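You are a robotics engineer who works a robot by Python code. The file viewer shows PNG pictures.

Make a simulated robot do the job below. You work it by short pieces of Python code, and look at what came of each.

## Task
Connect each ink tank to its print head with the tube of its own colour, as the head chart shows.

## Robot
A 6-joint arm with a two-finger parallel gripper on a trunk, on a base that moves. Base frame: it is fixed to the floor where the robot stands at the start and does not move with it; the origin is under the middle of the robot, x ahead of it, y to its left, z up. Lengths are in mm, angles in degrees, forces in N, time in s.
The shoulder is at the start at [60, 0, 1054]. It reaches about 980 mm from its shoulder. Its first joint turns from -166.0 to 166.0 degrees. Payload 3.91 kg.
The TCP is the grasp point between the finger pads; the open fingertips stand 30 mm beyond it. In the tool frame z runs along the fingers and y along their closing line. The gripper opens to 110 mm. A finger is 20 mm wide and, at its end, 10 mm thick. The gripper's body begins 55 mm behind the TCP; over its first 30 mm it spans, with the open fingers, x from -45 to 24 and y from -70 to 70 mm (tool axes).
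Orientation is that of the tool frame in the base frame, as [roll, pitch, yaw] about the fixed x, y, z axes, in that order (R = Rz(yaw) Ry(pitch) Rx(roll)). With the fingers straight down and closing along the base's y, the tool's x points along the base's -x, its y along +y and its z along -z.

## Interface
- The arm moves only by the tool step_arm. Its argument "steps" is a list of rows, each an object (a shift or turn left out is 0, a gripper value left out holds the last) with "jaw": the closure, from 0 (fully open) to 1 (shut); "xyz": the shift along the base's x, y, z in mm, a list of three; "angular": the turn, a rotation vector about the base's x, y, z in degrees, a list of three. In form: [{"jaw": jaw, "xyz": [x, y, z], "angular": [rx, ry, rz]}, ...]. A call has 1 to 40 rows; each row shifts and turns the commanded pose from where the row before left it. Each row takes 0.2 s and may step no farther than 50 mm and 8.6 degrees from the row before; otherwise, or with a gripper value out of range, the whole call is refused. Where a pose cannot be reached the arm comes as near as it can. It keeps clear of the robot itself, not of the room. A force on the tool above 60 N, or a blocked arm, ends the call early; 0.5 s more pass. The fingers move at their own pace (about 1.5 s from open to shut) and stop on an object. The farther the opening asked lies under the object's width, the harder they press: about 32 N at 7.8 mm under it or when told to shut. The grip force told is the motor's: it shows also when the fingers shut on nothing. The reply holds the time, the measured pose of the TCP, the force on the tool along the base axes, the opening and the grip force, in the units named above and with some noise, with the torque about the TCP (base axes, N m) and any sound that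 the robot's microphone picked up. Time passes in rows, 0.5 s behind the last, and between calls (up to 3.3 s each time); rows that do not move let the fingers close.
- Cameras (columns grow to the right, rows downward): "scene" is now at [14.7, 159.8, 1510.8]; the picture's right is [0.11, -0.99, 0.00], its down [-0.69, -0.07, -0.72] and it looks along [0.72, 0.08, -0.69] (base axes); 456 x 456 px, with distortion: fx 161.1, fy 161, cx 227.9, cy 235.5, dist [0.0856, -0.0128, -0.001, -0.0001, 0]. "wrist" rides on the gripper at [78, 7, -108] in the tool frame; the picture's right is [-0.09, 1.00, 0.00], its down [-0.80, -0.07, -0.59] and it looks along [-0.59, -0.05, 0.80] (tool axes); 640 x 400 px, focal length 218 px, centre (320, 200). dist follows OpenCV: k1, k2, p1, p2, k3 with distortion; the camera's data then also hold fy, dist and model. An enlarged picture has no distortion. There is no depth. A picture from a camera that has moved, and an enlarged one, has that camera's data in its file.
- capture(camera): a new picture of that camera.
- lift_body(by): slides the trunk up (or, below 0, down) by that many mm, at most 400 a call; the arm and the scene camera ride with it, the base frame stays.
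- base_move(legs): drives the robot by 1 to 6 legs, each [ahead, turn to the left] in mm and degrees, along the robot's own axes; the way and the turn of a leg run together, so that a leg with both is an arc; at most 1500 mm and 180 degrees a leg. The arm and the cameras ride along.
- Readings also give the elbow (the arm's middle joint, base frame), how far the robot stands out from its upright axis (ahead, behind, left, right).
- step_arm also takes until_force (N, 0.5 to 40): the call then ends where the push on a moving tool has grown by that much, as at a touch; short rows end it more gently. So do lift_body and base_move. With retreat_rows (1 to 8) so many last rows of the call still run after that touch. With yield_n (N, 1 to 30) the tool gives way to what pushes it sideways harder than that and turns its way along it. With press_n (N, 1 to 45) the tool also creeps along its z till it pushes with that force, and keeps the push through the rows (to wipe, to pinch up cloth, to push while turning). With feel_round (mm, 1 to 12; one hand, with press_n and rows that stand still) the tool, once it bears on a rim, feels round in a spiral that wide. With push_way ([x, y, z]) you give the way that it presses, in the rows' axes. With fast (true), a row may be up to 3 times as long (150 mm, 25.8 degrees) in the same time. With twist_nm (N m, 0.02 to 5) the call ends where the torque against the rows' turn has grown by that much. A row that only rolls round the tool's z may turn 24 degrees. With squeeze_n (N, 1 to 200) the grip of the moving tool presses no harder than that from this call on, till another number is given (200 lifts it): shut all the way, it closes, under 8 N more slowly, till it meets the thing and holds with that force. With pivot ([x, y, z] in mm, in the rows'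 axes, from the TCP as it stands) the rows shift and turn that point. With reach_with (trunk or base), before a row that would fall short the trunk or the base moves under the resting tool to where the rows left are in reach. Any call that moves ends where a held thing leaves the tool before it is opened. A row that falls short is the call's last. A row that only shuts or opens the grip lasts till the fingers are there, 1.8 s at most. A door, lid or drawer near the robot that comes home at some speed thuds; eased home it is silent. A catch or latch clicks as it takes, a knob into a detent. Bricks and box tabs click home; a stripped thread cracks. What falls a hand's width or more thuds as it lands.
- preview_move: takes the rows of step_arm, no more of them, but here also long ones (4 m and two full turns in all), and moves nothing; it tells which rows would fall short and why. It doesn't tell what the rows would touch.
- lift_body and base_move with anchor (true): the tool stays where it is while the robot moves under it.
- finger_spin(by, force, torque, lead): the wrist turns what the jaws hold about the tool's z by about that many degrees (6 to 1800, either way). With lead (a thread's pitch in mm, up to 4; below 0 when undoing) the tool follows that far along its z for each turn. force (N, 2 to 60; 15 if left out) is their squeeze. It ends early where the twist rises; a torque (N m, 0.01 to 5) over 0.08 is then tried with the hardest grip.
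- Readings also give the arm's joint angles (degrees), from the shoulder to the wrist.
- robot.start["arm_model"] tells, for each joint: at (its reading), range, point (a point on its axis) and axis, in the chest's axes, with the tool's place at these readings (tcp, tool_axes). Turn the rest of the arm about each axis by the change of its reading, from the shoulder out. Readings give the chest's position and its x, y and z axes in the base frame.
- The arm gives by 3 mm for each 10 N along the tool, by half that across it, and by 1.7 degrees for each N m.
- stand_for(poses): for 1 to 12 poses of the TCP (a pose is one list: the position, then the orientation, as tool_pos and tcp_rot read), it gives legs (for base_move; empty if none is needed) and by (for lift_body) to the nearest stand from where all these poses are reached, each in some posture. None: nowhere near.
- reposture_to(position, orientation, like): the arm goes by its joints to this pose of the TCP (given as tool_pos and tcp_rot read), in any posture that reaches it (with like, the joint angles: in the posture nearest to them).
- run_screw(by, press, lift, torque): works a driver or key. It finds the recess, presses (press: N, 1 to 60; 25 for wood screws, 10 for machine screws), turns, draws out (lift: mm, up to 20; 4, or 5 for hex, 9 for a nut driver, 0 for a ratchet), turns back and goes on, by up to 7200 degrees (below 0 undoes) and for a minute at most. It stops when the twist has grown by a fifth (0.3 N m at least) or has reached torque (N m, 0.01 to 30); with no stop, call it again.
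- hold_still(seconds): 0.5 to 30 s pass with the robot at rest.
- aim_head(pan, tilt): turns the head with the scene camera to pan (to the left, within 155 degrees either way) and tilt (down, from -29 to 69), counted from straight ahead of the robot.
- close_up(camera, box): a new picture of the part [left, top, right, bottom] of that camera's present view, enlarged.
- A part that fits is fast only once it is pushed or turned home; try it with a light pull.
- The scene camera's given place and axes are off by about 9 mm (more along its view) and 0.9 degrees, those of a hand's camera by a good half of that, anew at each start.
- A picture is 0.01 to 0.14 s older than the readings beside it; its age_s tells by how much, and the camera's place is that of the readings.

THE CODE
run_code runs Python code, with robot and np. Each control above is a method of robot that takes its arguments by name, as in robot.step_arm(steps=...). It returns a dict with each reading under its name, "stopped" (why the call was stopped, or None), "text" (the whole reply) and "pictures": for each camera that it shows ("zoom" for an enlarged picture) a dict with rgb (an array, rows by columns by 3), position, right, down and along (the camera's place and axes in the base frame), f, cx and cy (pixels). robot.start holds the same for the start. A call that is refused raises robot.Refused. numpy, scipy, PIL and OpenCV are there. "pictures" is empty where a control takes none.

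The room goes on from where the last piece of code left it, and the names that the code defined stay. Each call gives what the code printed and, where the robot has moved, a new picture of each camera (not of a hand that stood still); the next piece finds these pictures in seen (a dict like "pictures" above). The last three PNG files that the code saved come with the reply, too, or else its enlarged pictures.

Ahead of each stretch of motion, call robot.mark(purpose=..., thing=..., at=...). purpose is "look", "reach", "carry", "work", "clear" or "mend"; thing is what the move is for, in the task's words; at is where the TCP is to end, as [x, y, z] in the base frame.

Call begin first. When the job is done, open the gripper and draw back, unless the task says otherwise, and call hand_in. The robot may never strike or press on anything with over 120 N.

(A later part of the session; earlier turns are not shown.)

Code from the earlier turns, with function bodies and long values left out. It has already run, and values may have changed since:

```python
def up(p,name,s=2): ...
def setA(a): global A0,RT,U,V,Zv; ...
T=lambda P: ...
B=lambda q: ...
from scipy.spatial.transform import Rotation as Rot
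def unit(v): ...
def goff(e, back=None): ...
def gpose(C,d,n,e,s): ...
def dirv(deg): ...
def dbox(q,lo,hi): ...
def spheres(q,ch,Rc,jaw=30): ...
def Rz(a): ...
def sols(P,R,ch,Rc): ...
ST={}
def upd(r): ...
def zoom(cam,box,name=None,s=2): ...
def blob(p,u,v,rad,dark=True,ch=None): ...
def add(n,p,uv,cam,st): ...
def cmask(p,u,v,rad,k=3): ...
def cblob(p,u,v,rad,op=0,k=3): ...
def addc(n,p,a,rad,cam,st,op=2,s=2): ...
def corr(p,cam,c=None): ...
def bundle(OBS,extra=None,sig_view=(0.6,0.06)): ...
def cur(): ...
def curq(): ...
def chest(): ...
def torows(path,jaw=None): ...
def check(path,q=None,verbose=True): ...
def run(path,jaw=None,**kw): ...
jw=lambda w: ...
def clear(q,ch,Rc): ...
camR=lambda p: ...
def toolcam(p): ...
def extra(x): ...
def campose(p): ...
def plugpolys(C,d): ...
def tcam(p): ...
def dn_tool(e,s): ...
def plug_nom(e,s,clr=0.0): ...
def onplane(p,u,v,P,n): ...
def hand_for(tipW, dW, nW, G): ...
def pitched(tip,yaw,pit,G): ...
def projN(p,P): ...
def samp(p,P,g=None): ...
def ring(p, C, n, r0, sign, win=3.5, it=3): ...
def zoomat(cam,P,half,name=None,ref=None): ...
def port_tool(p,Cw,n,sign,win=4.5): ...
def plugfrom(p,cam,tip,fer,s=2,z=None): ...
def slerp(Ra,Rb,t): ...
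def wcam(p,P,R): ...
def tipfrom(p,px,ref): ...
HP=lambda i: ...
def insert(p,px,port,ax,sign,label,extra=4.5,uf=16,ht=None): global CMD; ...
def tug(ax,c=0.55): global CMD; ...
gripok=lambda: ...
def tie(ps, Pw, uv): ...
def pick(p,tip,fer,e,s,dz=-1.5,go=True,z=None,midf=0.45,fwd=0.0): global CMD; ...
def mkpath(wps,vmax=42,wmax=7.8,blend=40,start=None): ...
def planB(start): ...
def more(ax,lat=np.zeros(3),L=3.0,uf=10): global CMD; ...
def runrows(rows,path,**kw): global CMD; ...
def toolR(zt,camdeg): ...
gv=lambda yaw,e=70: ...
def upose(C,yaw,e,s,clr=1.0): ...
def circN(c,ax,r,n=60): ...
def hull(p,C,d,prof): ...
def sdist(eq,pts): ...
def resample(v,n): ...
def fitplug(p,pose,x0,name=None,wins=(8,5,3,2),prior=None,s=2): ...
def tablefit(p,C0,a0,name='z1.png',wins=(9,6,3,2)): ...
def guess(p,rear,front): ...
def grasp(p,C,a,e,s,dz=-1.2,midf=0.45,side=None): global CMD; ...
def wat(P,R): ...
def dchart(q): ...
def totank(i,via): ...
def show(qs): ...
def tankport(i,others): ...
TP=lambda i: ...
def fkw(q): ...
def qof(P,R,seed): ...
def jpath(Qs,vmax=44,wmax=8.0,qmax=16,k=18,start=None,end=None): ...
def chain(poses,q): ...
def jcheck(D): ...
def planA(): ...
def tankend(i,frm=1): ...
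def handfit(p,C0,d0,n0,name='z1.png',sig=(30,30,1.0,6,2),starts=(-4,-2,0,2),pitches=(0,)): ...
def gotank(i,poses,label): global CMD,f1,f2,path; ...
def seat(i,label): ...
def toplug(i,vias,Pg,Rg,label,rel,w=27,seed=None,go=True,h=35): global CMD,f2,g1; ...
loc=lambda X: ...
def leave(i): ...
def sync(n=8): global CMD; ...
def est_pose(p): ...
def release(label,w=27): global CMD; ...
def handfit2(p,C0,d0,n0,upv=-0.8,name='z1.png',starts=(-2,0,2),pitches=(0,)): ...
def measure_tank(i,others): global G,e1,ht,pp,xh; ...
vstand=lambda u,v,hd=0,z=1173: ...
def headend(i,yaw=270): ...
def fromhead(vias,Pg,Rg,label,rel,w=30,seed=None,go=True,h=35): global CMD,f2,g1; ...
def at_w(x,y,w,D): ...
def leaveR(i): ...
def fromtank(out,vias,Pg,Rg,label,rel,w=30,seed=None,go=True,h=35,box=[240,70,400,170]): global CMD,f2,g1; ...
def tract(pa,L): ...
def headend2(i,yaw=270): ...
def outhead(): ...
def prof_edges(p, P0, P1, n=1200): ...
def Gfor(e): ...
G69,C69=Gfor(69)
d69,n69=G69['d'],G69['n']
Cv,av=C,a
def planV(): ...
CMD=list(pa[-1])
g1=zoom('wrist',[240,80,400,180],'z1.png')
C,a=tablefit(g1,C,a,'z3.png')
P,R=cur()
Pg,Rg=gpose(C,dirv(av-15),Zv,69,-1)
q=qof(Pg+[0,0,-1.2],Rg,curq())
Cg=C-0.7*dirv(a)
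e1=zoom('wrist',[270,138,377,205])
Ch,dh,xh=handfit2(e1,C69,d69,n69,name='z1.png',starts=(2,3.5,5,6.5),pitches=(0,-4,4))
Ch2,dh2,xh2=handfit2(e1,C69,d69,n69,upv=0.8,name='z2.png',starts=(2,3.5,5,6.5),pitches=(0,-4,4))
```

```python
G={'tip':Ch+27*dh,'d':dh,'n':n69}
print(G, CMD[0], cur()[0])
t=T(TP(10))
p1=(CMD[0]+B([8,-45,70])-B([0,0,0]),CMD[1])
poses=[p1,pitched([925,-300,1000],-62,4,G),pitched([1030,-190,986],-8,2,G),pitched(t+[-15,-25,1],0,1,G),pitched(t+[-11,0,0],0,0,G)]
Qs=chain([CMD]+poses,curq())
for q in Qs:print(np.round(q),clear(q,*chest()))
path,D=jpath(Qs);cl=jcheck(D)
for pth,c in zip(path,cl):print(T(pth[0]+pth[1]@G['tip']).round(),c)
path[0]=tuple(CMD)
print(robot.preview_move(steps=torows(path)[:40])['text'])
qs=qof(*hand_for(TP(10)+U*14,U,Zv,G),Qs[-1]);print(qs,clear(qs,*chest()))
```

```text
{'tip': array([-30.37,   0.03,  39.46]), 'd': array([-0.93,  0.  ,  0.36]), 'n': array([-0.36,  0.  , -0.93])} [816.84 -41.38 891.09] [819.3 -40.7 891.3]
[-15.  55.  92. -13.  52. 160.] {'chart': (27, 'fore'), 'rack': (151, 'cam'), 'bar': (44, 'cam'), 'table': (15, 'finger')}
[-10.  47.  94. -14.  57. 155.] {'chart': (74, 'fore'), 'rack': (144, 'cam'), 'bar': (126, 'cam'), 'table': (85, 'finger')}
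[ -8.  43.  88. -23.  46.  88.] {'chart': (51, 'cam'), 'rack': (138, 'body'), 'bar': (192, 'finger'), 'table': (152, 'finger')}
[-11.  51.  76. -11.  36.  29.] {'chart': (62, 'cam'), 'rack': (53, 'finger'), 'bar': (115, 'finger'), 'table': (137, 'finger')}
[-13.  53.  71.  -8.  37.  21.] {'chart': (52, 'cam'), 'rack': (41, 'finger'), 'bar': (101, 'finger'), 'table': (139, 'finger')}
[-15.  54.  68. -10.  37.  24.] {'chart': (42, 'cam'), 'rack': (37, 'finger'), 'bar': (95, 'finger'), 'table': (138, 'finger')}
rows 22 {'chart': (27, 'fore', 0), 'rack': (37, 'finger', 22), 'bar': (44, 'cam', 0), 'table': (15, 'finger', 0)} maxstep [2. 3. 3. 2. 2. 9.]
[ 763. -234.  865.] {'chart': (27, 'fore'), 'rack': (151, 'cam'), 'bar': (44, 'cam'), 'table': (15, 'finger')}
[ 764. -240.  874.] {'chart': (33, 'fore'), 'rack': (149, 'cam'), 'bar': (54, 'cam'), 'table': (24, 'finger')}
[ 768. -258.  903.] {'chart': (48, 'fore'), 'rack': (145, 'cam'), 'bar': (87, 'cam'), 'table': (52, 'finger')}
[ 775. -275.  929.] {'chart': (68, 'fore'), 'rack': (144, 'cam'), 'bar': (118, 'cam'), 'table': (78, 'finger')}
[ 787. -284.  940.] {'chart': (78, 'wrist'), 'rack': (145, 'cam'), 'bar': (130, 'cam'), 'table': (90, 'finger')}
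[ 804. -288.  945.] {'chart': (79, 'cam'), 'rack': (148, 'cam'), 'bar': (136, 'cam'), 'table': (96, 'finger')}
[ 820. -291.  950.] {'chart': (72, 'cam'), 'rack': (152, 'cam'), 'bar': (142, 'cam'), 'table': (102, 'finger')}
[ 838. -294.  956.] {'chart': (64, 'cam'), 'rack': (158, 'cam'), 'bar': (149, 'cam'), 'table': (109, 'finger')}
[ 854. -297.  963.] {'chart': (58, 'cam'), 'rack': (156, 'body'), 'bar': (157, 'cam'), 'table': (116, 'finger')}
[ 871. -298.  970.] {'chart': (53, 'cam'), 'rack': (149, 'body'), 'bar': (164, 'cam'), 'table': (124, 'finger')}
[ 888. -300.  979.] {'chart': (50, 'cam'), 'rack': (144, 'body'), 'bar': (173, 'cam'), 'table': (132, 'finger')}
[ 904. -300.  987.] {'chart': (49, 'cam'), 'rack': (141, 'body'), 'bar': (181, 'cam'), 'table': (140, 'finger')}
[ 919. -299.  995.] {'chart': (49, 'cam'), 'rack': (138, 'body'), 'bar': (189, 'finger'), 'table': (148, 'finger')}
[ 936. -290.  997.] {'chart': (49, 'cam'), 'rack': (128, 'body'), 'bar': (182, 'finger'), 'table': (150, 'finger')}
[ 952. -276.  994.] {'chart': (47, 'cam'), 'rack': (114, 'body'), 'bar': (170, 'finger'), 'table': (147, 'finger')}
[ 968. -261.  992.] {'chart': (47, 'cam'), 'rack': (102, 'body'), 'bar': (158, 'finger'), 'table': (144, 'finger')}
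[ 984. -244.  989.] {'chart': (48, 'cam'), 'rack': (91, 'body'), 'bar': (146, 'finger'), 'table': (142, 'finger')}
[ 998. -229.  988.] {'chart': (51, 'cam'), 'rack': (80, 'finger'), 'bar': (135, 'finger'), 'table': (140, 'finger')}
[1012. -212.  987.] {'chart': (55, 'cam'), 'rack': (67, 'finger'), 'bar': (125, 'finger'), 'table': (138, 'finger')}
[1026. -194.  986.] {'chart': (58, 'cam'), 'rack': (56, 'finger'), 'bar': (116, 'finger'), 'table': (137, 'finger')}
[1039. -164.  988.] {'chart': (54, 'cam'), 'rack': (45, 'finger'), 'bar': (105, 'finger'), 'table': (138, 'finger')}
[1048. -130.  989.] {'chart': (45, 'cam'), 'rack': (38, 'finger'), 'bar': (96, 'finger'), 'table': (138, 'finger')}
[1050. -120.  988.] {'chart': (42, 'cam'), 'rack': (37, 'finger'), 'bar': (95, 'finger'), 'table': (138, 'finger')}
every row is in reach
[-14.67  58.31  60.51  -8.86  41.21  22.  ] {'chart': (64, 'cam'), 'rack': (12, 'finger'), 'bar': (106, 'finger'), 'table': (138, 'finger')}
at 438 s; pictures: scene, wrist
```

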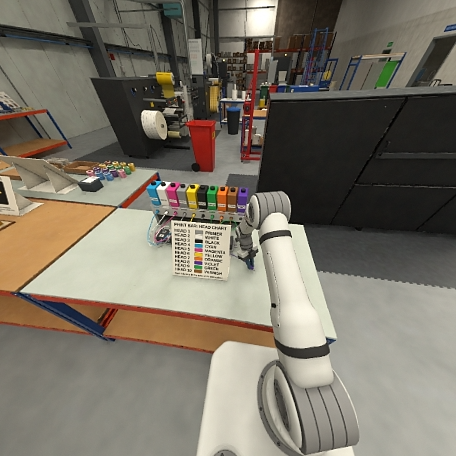

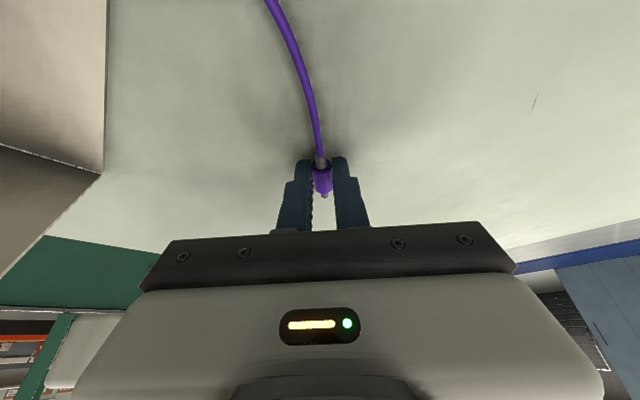

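```python
p1=(CMD[0]+B([10,-36,70])-B([0,0,0]),CMD[1])
poses=[p1,pitched([925,-290,1000],-62,4,G),pitched([1030,-188,986],-8,2,G),pitched(t+[-15,-25,1],0,1,G),pitched(t+[-11,0,0],0,0,G)]
gotank(10,poses,'violet tube to the violet tank')
e1=zoom('wrist',[270,138,377,205]); Ch,dh,xh=handfit2(e1,C69,d69,n69,name='z1.png',starts=(2,3.5,5,6.5),pitches=(0,-4,4))
ht,pp=tankport(10,[10]); up(pp,'z3.png')
```

```text
rows 22 {'chart': (27, 'fore', 0), 'rack': (37, 'finger', 22), 'bar': (44, 'cam', 0), 'table': (15, 'finger', 0)} maxstep [2. 3. 3. 2. 2. 9.]
t 443.1 stop None err [ 2.3   0.48 -0.46] 0.13 F [0.02 0.1  0.4 ] w 13.8 q [-15.  55.  68. -10.  38.  24.] chest z 1172.3
in hand: along,side,pitch,yaw [ 3.93  0.05  0.21 -0.08] inl 0.75
10 [1061.61 -121.52  988.9 ] r 11.31 share 0.48 0.04
at 443 s; pictures: scene, wrist, z2.png, z1.png, z3.png
```

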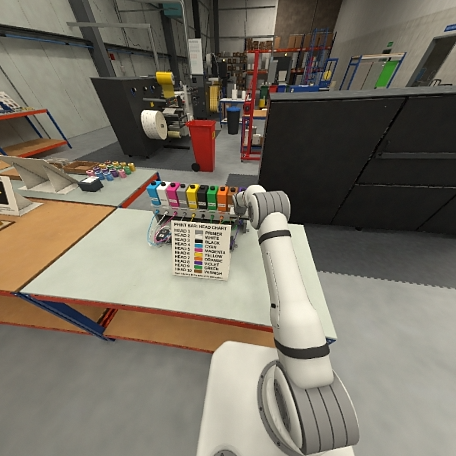

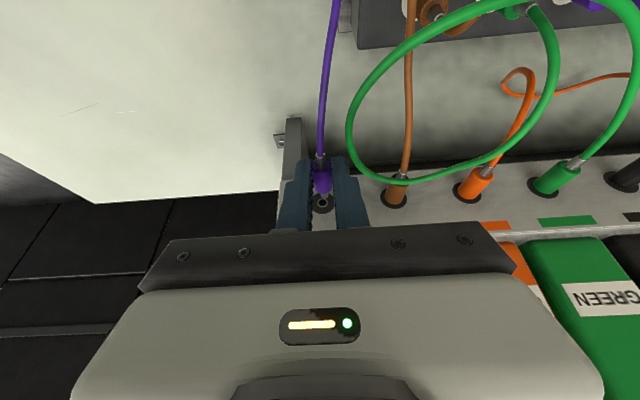

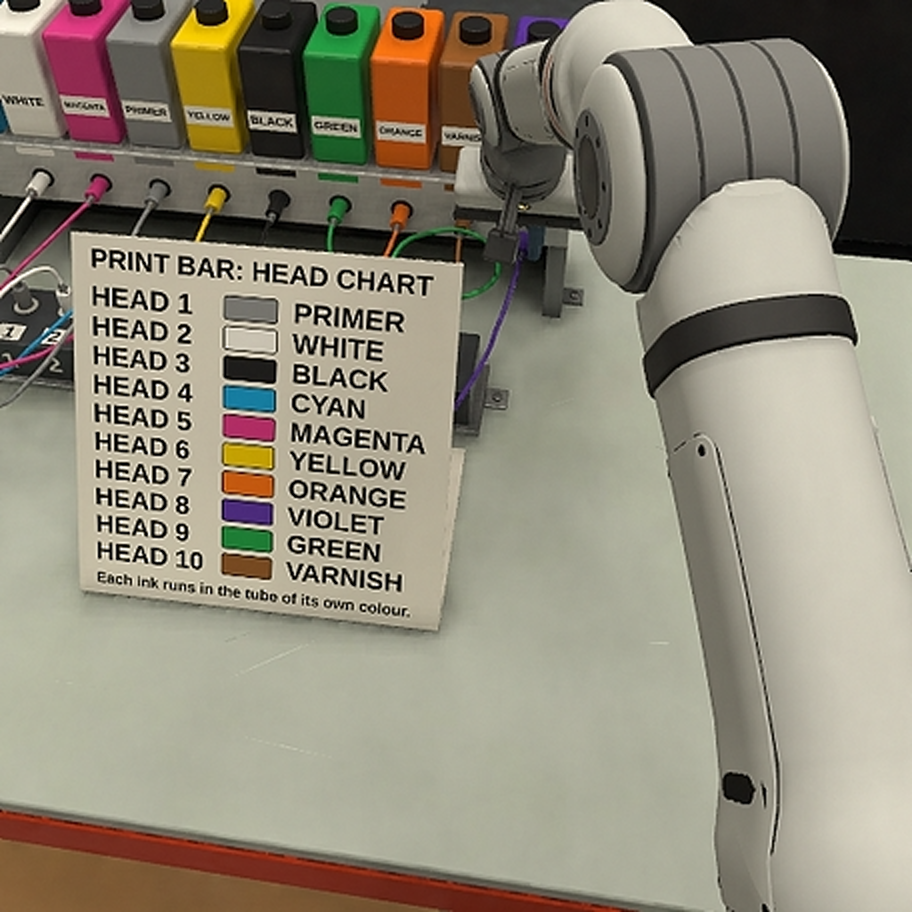

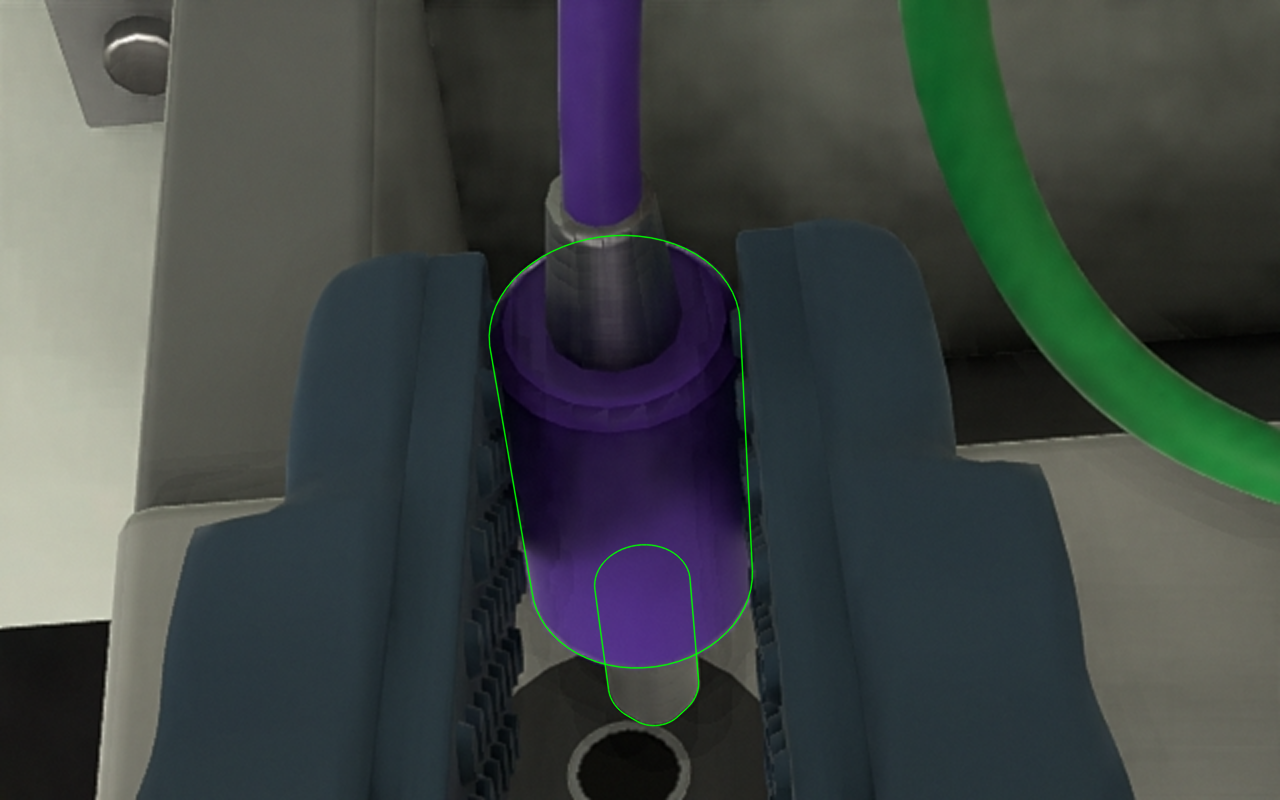

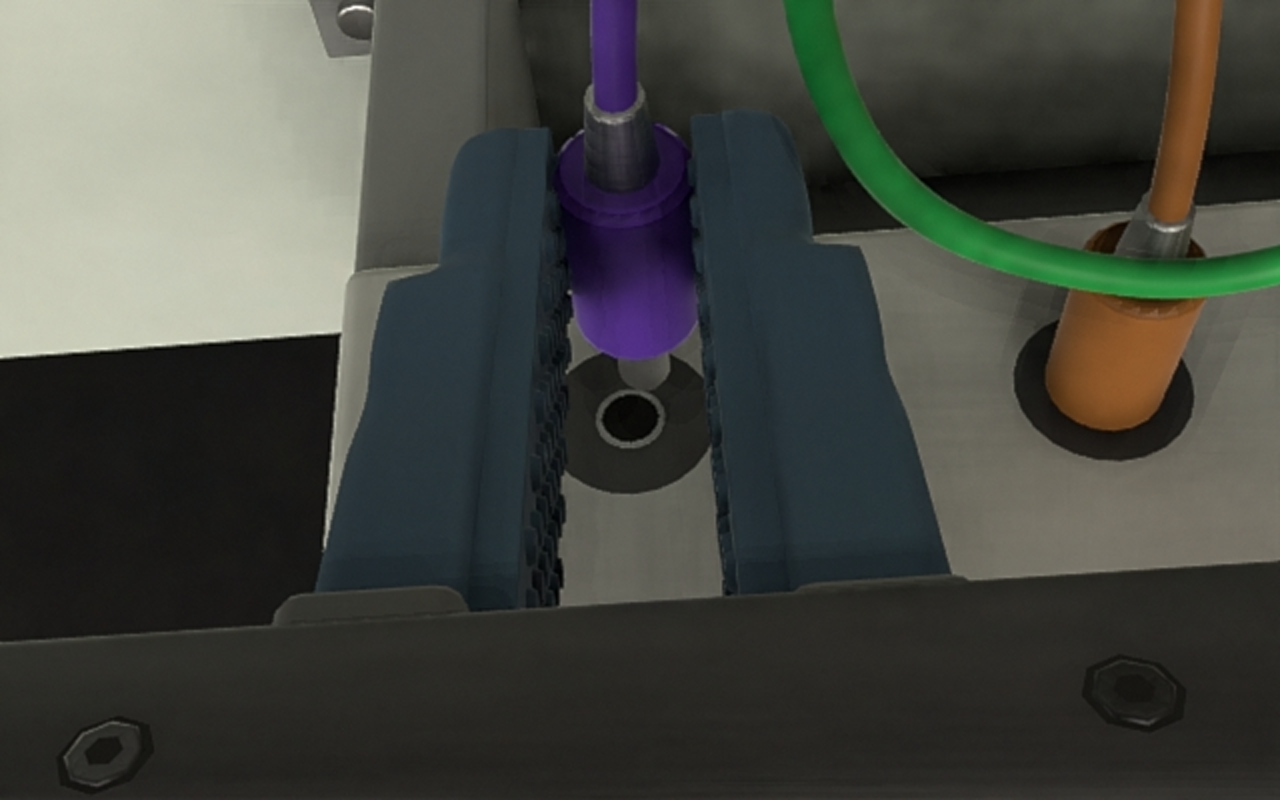

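```python
G={'tip':Ch+27*dh,'d':dh,'n':n69}
Rt=est_pose(pp)[1];dl=Rt@(ht-G['tip']);print(T(dl))
if abs(T(dl)[1])<4 and abs(T(dl)[2])<3 and 6<T(dl)[0]<15:
    ok=seat(10,'violet tube into the violet tank');print(ok)
    e2=zoom('wrist',[228,140,420,260],'z1.png')
```

```text
[10.57 -2.61 -0.49]
lateral [ 0.   -2.61 -0.49] gap 10.6 axis [ 1.   -0.    0.01]
stop None ['heard: snap'] F [-9.76  1.68  1.2 ] tq [0.01, 0.18, 0.05]
tug 5.4 F [ 1.95  1.54 -1.  ] []
True
at 446 s; pictures: scene, wrist, z1.png
```

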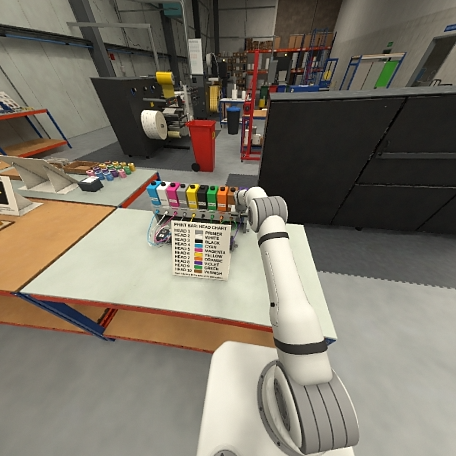

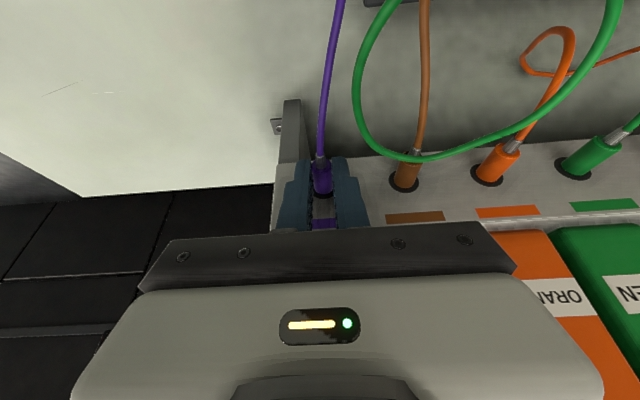

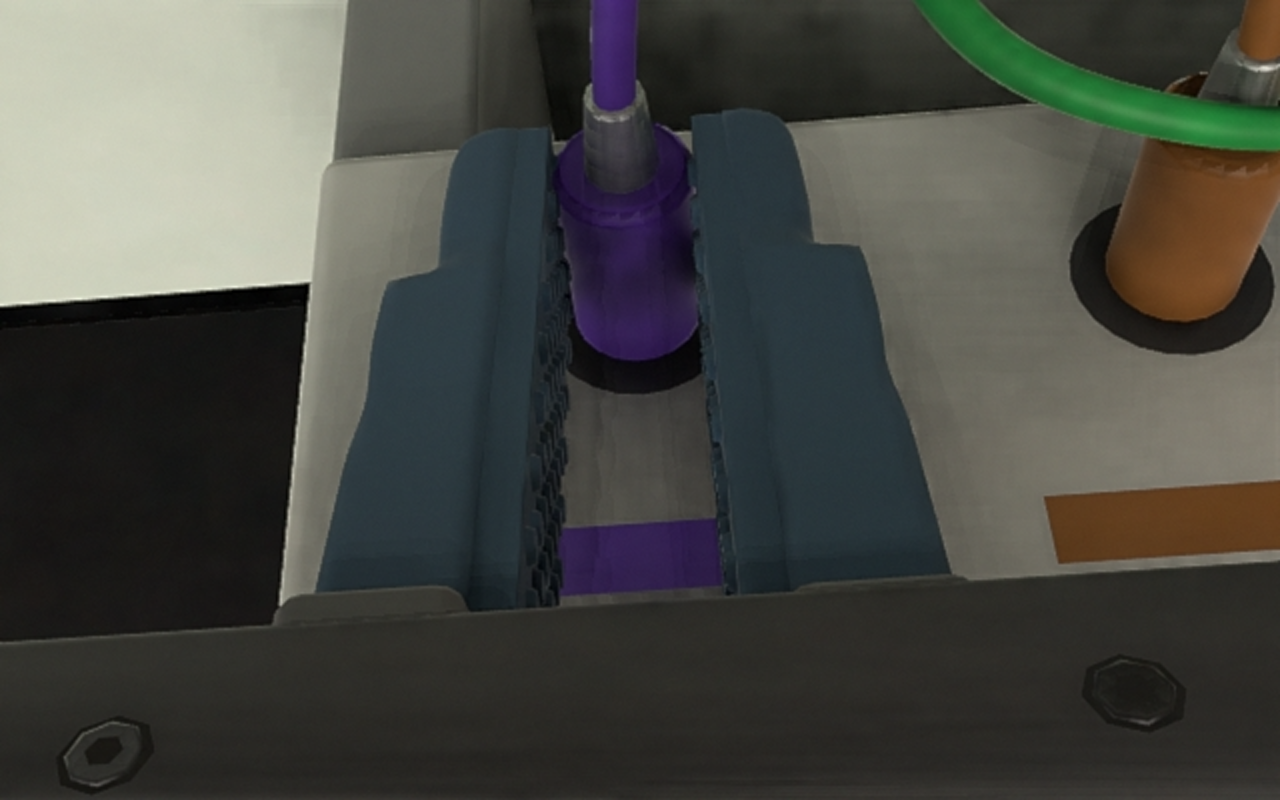

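```python
q0=curq();ch=chest()
def projw(P,R,X):
    c=P+R@np.array([78,7,-108.]);r=R@unit(np.array([-0.09,1,0.]));d=R@unit(np.array([-0.8,-0.07,-0.59]));a=R@unit(np.array([-0.59,-0.05,0.8]))
    Y=np.atleast_2d(X)-c;z=Y@a
    return np.c_[320+218*(Y@r)/z,200+218*(Y@d)/z],z,c
Hs=np.array([HP(i)-U*13 for i in range(1,11)]);Ts=np.array([TP(i)-U*13 for i in range(1,11)])
res=[]
for yaw in (0,15,30,45,60):
  for pit in (-25,-15,-5,5):
    for u in (900,950,1000):
      for v in (-300,-240,-180):
        for z in (1080,1130,1180,1230):
            P,R=pitched([u,v,z],yaw,pit,G)
            px,zz,c=projw(P,R,Hs)
            if zz.min()<50 or px[:,0].min()<15 or px[:,0].max()>625 or px[:,1].min()<10:continue
            free=(px[:,1]<145)|((px[:,1]<215)&((px[:,0]<150)|(px[:,0]>500)))
            if not free.all():continue
            s=np.linspace(0,1,40)[:,None]
            if min(dchart(((c+(h-c)*s)@RT)).min() for h in Hs)<6:continue
            try:q=qof(P,R,q0)
            except Exception:continue
            cl=clear(q,*ch)
            if cl['chart'][0]<70 or cl['rack'][0]<90:continue
            res.append((np.abs(q-q0).max(),np.linalg.norm(Hs[0]-c),yaw,pit,u,v,z,q.round(),T(c).round(),cl))
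res.sort(key=lambda r:r[0]);print(len(res),q0)
for r in res[:12]:print(r)
```

```text
139 [-14.5  58.5  60.2  -8.7  41.3  21.6]
(np.float64(27.13586465475241), np.float64(722.7561312435953), 15, 5, 1000, -180, 1230, array([-8., 35., 64.,  2., 65., -6.]), array([ 859., -211., 1342.]), {'chart': (189, 'finger'), 'rack': (127, 'finger'), 'bar': (342, 'finger'), 'table': (317, 'upper')})
(np.float64(27.473327654876016), np.float64(675.913211797317), 15, 5, 950, -180, 1130, array([-9., 31., 87.,  2., 46., -5.]), array([ 809., -211., 1242.]), {'chart': (105, 'finger'), 'rack': (146, 'body'), 'bar': (246, 'finger'), 'table': (283, 'finger')})
(np.float64(29.867073592234398), np.float64(701.5181668295565), 15, 5, 950, -180, 1180, array([-9., 29., 83.,  1., 53., -5.]), array([ 809., -211., 1292.]), {'chart': (127, 'finger'), 'rack': (152, 'finger'), 'bar': (293, 'finger'), 'table': (317, 'upper')})
(np.float64(31.462631058724778), np.float64(729.6552657944973), 15, 5, 950, -180, 1230, array([-9., 27., 77.,  1., 60., -5.]), array([ 809., -211., 1342.]), {'chart': (162, 'finger'), 'rack': (169, 'finger'), 'bar': (342, 'finger'), 'table': (317, 'upper')})
(np.float64(32.96730167404078), np.float64(778.0279392859478), 15, 5, 950, -240, 1230, array([ -3.,  26.,  79.,   3.,  59., -11.]), array([ 809., -271., 1342.]), {'chart': (197, 'finger'), 'rack': (185, 'finger'), 'bar': (361, 'finger'), 'table': (317, 'upper')})
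(np.float64(33.45290488385384), np.float64(751.7036688747777), 15, 5, 950, -240, 1180, array([ -3.,  27.,  85.,   3.,  52., -12.]), array([ 809., -271., 1292.]), {'chart': (169, 'finger'), 'rack': (170, 'finger'), 'bar': (315, 'finger'), 'table': (317, 'upper')})
(np.float64(34.2019242102471), np.float64(694.4771029856674), 15, -5, 950, -180, 1180, array([-9., 24., 93.,  3., 37., -7.]), array([ 792., -215., 1265.]), {'chart': (122, 'finger'), 'rack': (154, 'finger'), 'bar': (287, 'finger'), 'table': (317, 'upper')})
(np.float64(36.43405763498262), np.float64(721.0365949974097), 15, -5, 950, -180, 1230, array([-9., 22., 88.,  3., 44., -6.]), array([ 792., -215., 1315.]), {'chart': (155, 'finger'), 'rack': (169, 'finger'), 'bar': (335, 'finger'), 'table': (317, 'upper')})
(np.float64(36.720004277810595), np.float64(712.1433283007931), 15, 5, 900, -180, 1180, array([-10.,  22.,  93.,   1.,  49.,  -4.]), array([ 759., -211., 1292.]), {'chart': (107, 'finger'), 'rack': (198, 'finger'), 'bar': (295, 'finger'), 'table': (317, 'upper')})
(np.float64(37.531580834793665), np.float64(770.2996081335727), 15, -5, 950, -240, 1230, array([ -3.,  21.,  90.,   7.,  44., -15.]), array([ 792., -275., 1315.]), {'chart': (192, 'finger'), 'rack': (186, 'finger'), 'bar': (354, 'finger'), 'table': (317, 'upper')})
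(np.float64(37.943327776489895), np.float64(761.629035325749), 15, 5, 900, -240, 1180, array([ -4.,  21.,  95.,   3.,  49., -12.]), array([ 759., -271., 1292.]), {'chart': (154, 'finger'), 'rack': (215, 'finger'), 'bar': (317, 'finger'), 'table': (317, 'upper')})
(np.float64(38.70998306600919), np.float64(739.8764684412312), 15, 5, 900, -180, 1230, array([-10.,  20.,  88.,   1.,  56.,  -4.]), array([ 759., -211., 1342.]), {'chart': (146, 'finger'), 'rack': (212, 'finger'), 'bar': (343, 'finger'), 'table': (317, 'upper')})
at 446 s; pictures: none, as the robot has not moved
```

```python
t=T(TP(10))
tip0=T(cur()[0]+cur()[1]@G['tip']);print(tip0)
end=pitched([985,-190,1195],22,2,G)
px,zz,c=projw(*end,Hs);print(px.round(),T(c));print(projw(*end,Ts)[0].round())
s=np.linspace(0,1,60)[:,None];print([round(dchart(((c+(h-c)*s)@RT)).min()) for h in Hs])
lv=[pitched(tip0+[-12,0,30],0,0,G),pitched(tip0+[-42,-28,95],5,1,G),end]
Qs=chain([cur()]+lv,curq());path,D=jpath(Qs);cl=jcheck(D)
for pth,c_ in zip(path,cl):print(T(pth[0]+pth[1]@G['tip']).round(),c_)
```

```text
[1075.04 -121.01  987.04]
[[583. 115.]
 [568. 109.]
 [553. 103.]
 [536.  97.]
 [519.  90.]
 [500.  83.]
 [481.  75.]
 [460.  67.]
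 [437.  58.]
 [413.  49.]] [ 843.53 -239.84 1299.49]
[[565. 183.]
 [547. 178.]
 [528. 173.]
 [508. 168.]
 [486. 162.]
 [462. 156.]
 [437. 150.]
 [409. 143.]
 [379. 135.]
 [347. 127.]]
[53, 53, 53, 53, 53, 53, 54, 58, 68, 82]
rows 8 {'chart': (51, 'cam', 2), 'rack': (11, 'finger', 0), 'bar': (105, 'finger', 0), 'table': (136, 'finger', 0)} maxstep [2. 5. 4. 3. 3. 9.]
[1075. -121.  987.] {'chart': (65, 'cam'), 'rack': (11, 'finger'), 'bar': (105, 'finger'), 'table': (136, 'finger')}
[1072. -121.  996.] {'chart': (59, 'cam'), 'rack': (15, 'finger'), 'bar': (112, 'finger'), 'table': (146, 'finger')}
[1061. -126. 1024.] {'chart': (51, 'cam'), 'rack': (27, 'body'), 'bar': (133, 'finger'), 'table': (174, 'finger')}
[1045. -139. 1059.] {'chart': (61, 'cam'), 'rack': (41, 'body'), 'bar': (165, 'finger'), 'table': (209, 'finger')}
[1031. -153. 1092.] {'chart': (90, 'cam'), 'rack': (58, 'body'), 'bar': (198, 'finger'), 'table': (242, 'finger')}
[1018. -166. 1125.] {'chart': (128, 'cam'), 'rack': (79, 'finger'), 'bar': (234, 'finger'), 'table': (275, 'finger')}
[1003. -179. 1160.] {'chart': (152, 'finger'), 'rack': (98, 'finger'), 'bar': (272, 'finger'), 'table': (311, 'finger')}
[ 990. -187. 1187.] {'chart': (160, 'finger'), 'rack': (119, 'finger'), 'bar': (301, 'finger'), 'table': (317, 'upper')}
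[ 985. -190. 1195.] {'chart': (163, 'finger'), 'rack': (127, 'finger'), 'bar': (310, 'finger'), 'table': (317, 'upper')}
at 446 s; pictures: none, as the robot has not moved
```

```python
release('violet tube',24)
tip0=T(CMD[0]+CMD[1]@G['tip'])
lv=[pitched(tip0+[-11,0,30],0,0,G),pitched(tip0+[-42,-28,95],5,1,G),end]
path,D=jpath(chain([CMD]+lv,curq()));cl=jcheck(D);path[0]=tuple(CMD)
rows=torows(path)
for i,r_ in enumerate(rows):
    r_['jaw']=jw(24) if i<3 else 0.0
rows+=[{'jaw':0.0}]
print(ST['gripper_width'],robot.preview_move(steps=rows)['text'])
robot.mark(purpose='clear',thing='violet tube',at=end[0].tolist())
r=upd(robot.step_arm(steps=rows));CMD=list(path[-1]);print(r['text'])
v1=zoom('wrist',[380,10,640,172],'z1.png')
v2=zoom('scene',[135,170,265,300],'z2.png')
```

```text
sync [ 0.3   1.05 -0.19] sd [0.2 0.3 0.2] 0.19
rows 8 {'chart': (50, 'cam', 2), 'rack': (13, 'finger', 0), 'bar': (105, 'finger', 0), 'table': (137, 'finger', 0)} maxstep [2. 5. 4. 3. 3. 9.]
24.6 every row is in reach
time: 449.3
tool_pos: [968.8, -12.6, 1223.4]
tcp_rot: [-180.0, 18.6, -146.5]
force: [1.0, 0.8, 0.6]
ft_torque: [-0.01, -0.02, 0.01]
gripper_width: 109.9
gripper_force: 0.0
joint angles: [-6.5, 32.0, 0.0, 75.5, 5.4, 54.5, -16.4]
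elbow: [570.8, -170.5, 1493.9]
joints allow a turn about the tool's z of: [190.0, -150.0]
trunk travel left (down, up): [-599.0, 11.0]
robot x, y, heading: [283.9, -262.7, 13.5]
stands out: [766.0, 260.0, 263.0, 263.0]
chest position: [283.4, -265.3, 1173.1]
chest axes: [[0.9741, 0.226, -0.0002], [-0.226, 0.9741, -0.0001], [0.0002, 0.0001, 1.0]]
head pan, tilt: [6.1, 43.7]
at 449 s; pictures: scene, wrist, z1.png, z2.png
```

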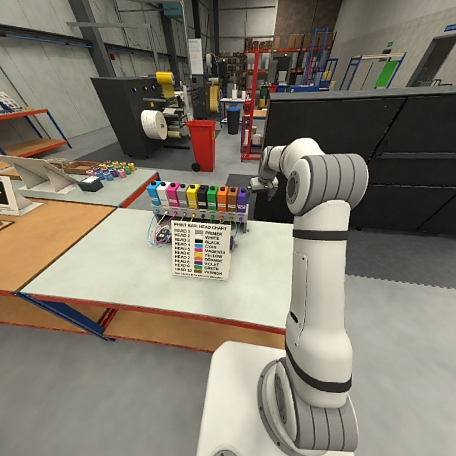

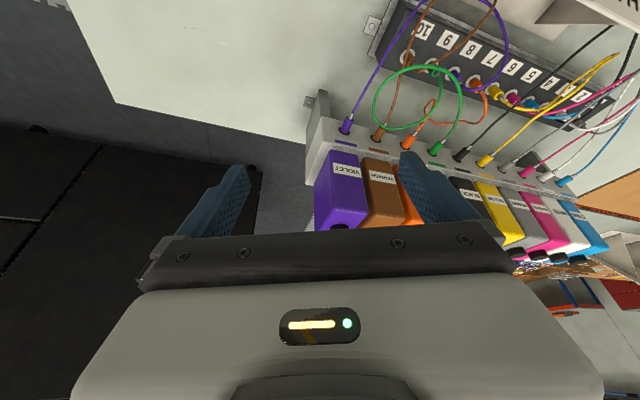

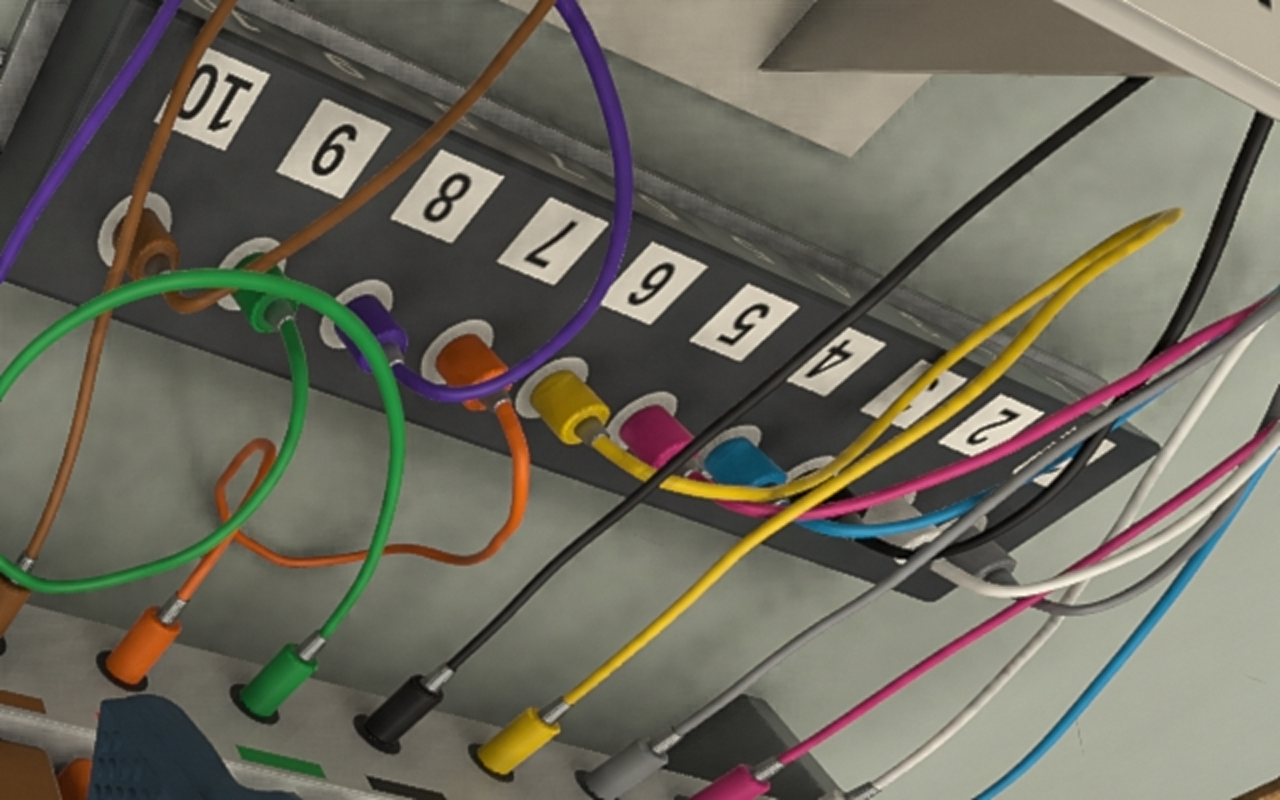

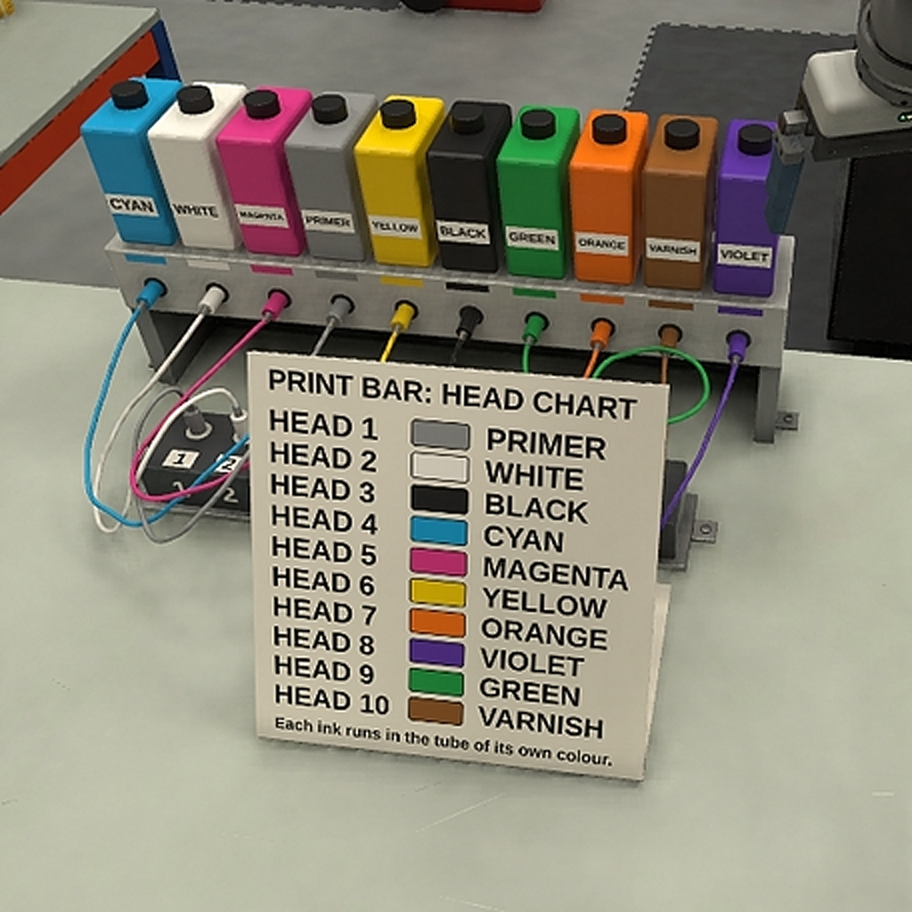

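```python
import cv2
from PIL import Image
def outline(p,plugs,name,rot=True):
    P,R=est_pose(p);pc=corr(wcam(p,P,R),'w')
    im=cv2.resize(np.ascontiguousarray(p['rgb']),None,fx=2,fy=2,interpolation=cv2.INTER_CUBIC)
    for port,ax in plugs:
        a=unit(np.cross(ax,[0.3,0.9,0.2]));b=np.cross(ax,a);th=np.linspace(0,2*np.pi,40)
        X=np.vstack([port+ax*s+7.3*(np.outer(np.cos(th),a)+np.outer(np.sin(th),b)) for s in (0,26)])
        Y=X-pc['position'];z=Y@pc['along'];px=np.c_[pc['cx']+pc['f']*(Y@pc['right'])/z,pc['cy']+pc['f']*(Y@pc['down'])/z]*2
        h=cv2.convexHull((px*16).astype(np.int32));cv2.polylines(im,[h],True,(0,255,255),1,cv2.LINE_AA,4)
    if rot:im=im[::-1,::-1]
    Image.fromarray(np.ascontiguousarray(im)).save(name)
pl=[(HP(i),Zv) for i in range(1,11)]+[(TP(i),-U) for i in range(1,11)]
a1=zoom('wrist',[490,62,610,137]);outline(a1,pl,'z1.png')
a2=zoom('wrist',[390,35,510,110]);outline(a2,pl,'z2.png')
a3=zoom('wrist',[330,60,590,222]);outline(a3,pl,'z3.png')
```

```text
at 449 s; pictures: z1.png, z2.png, z3.png
```

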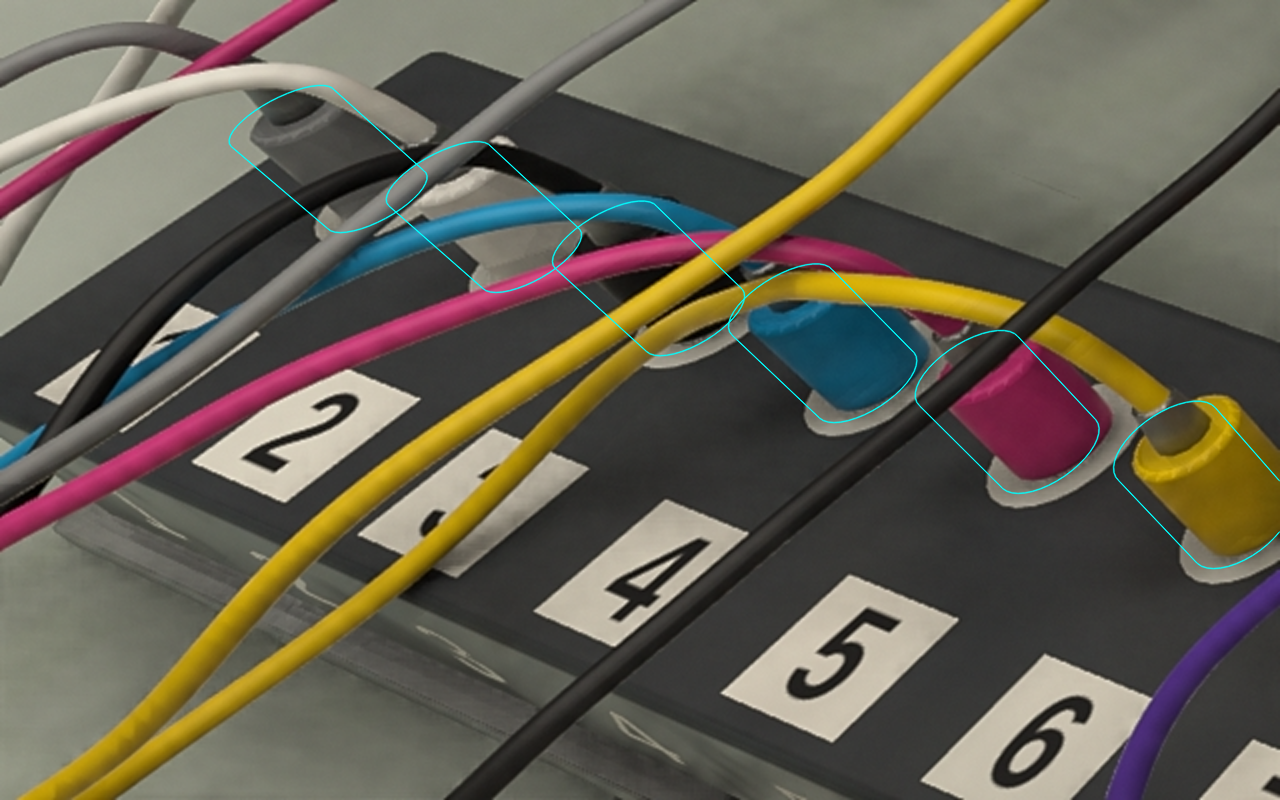

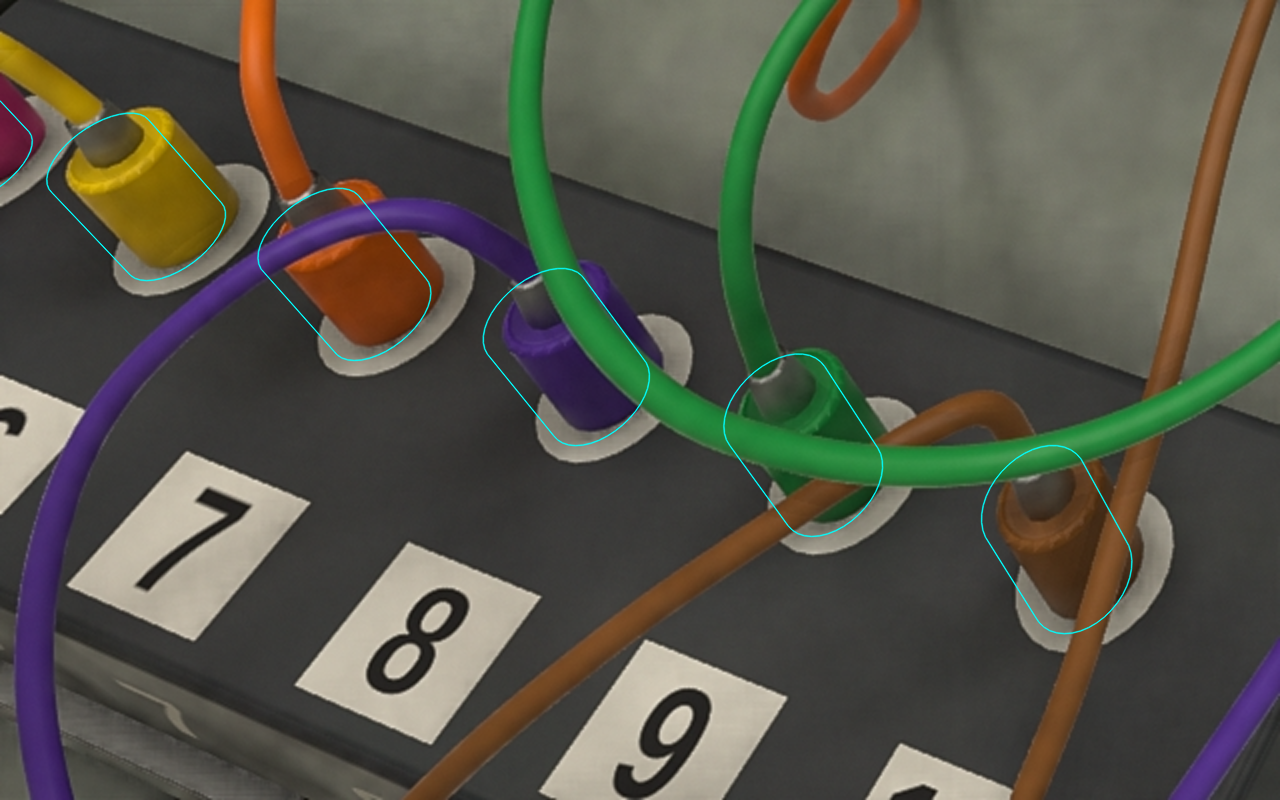

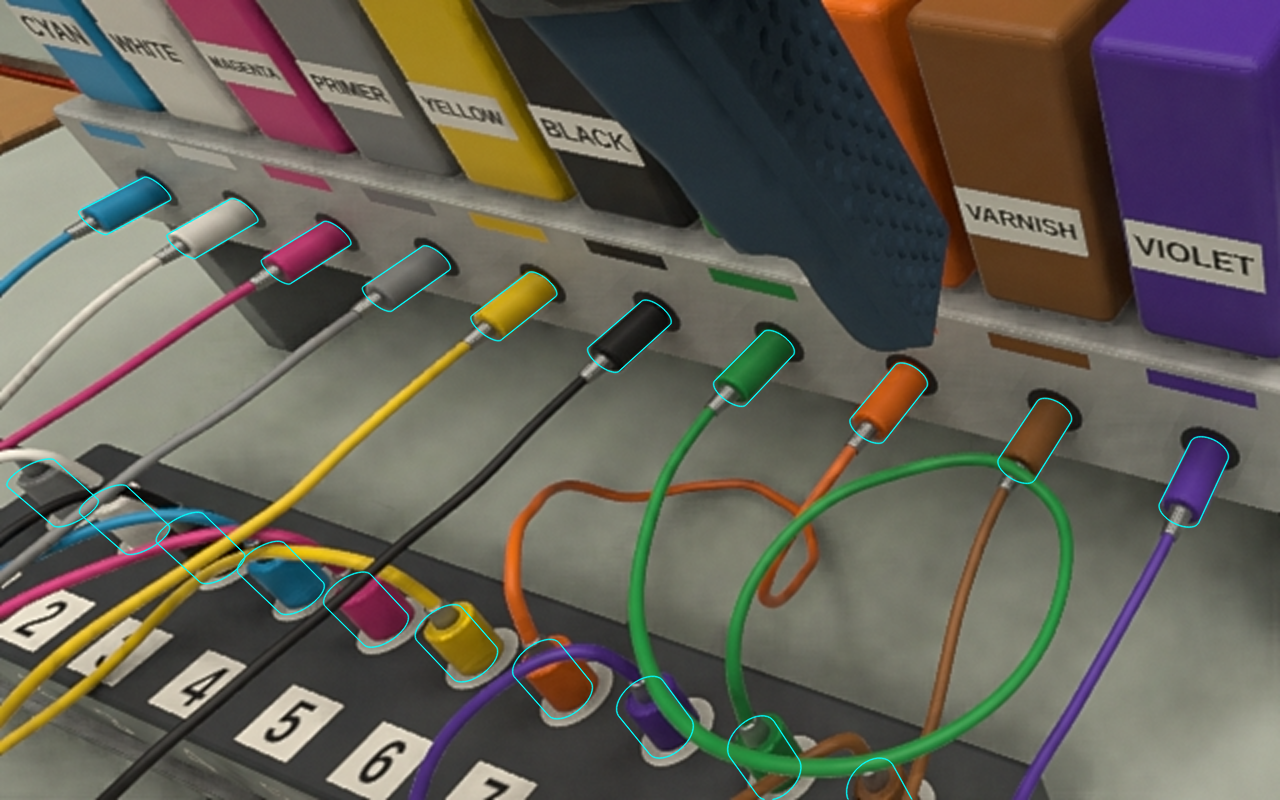

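Request:
hand_in()

```text
Handed in.
```

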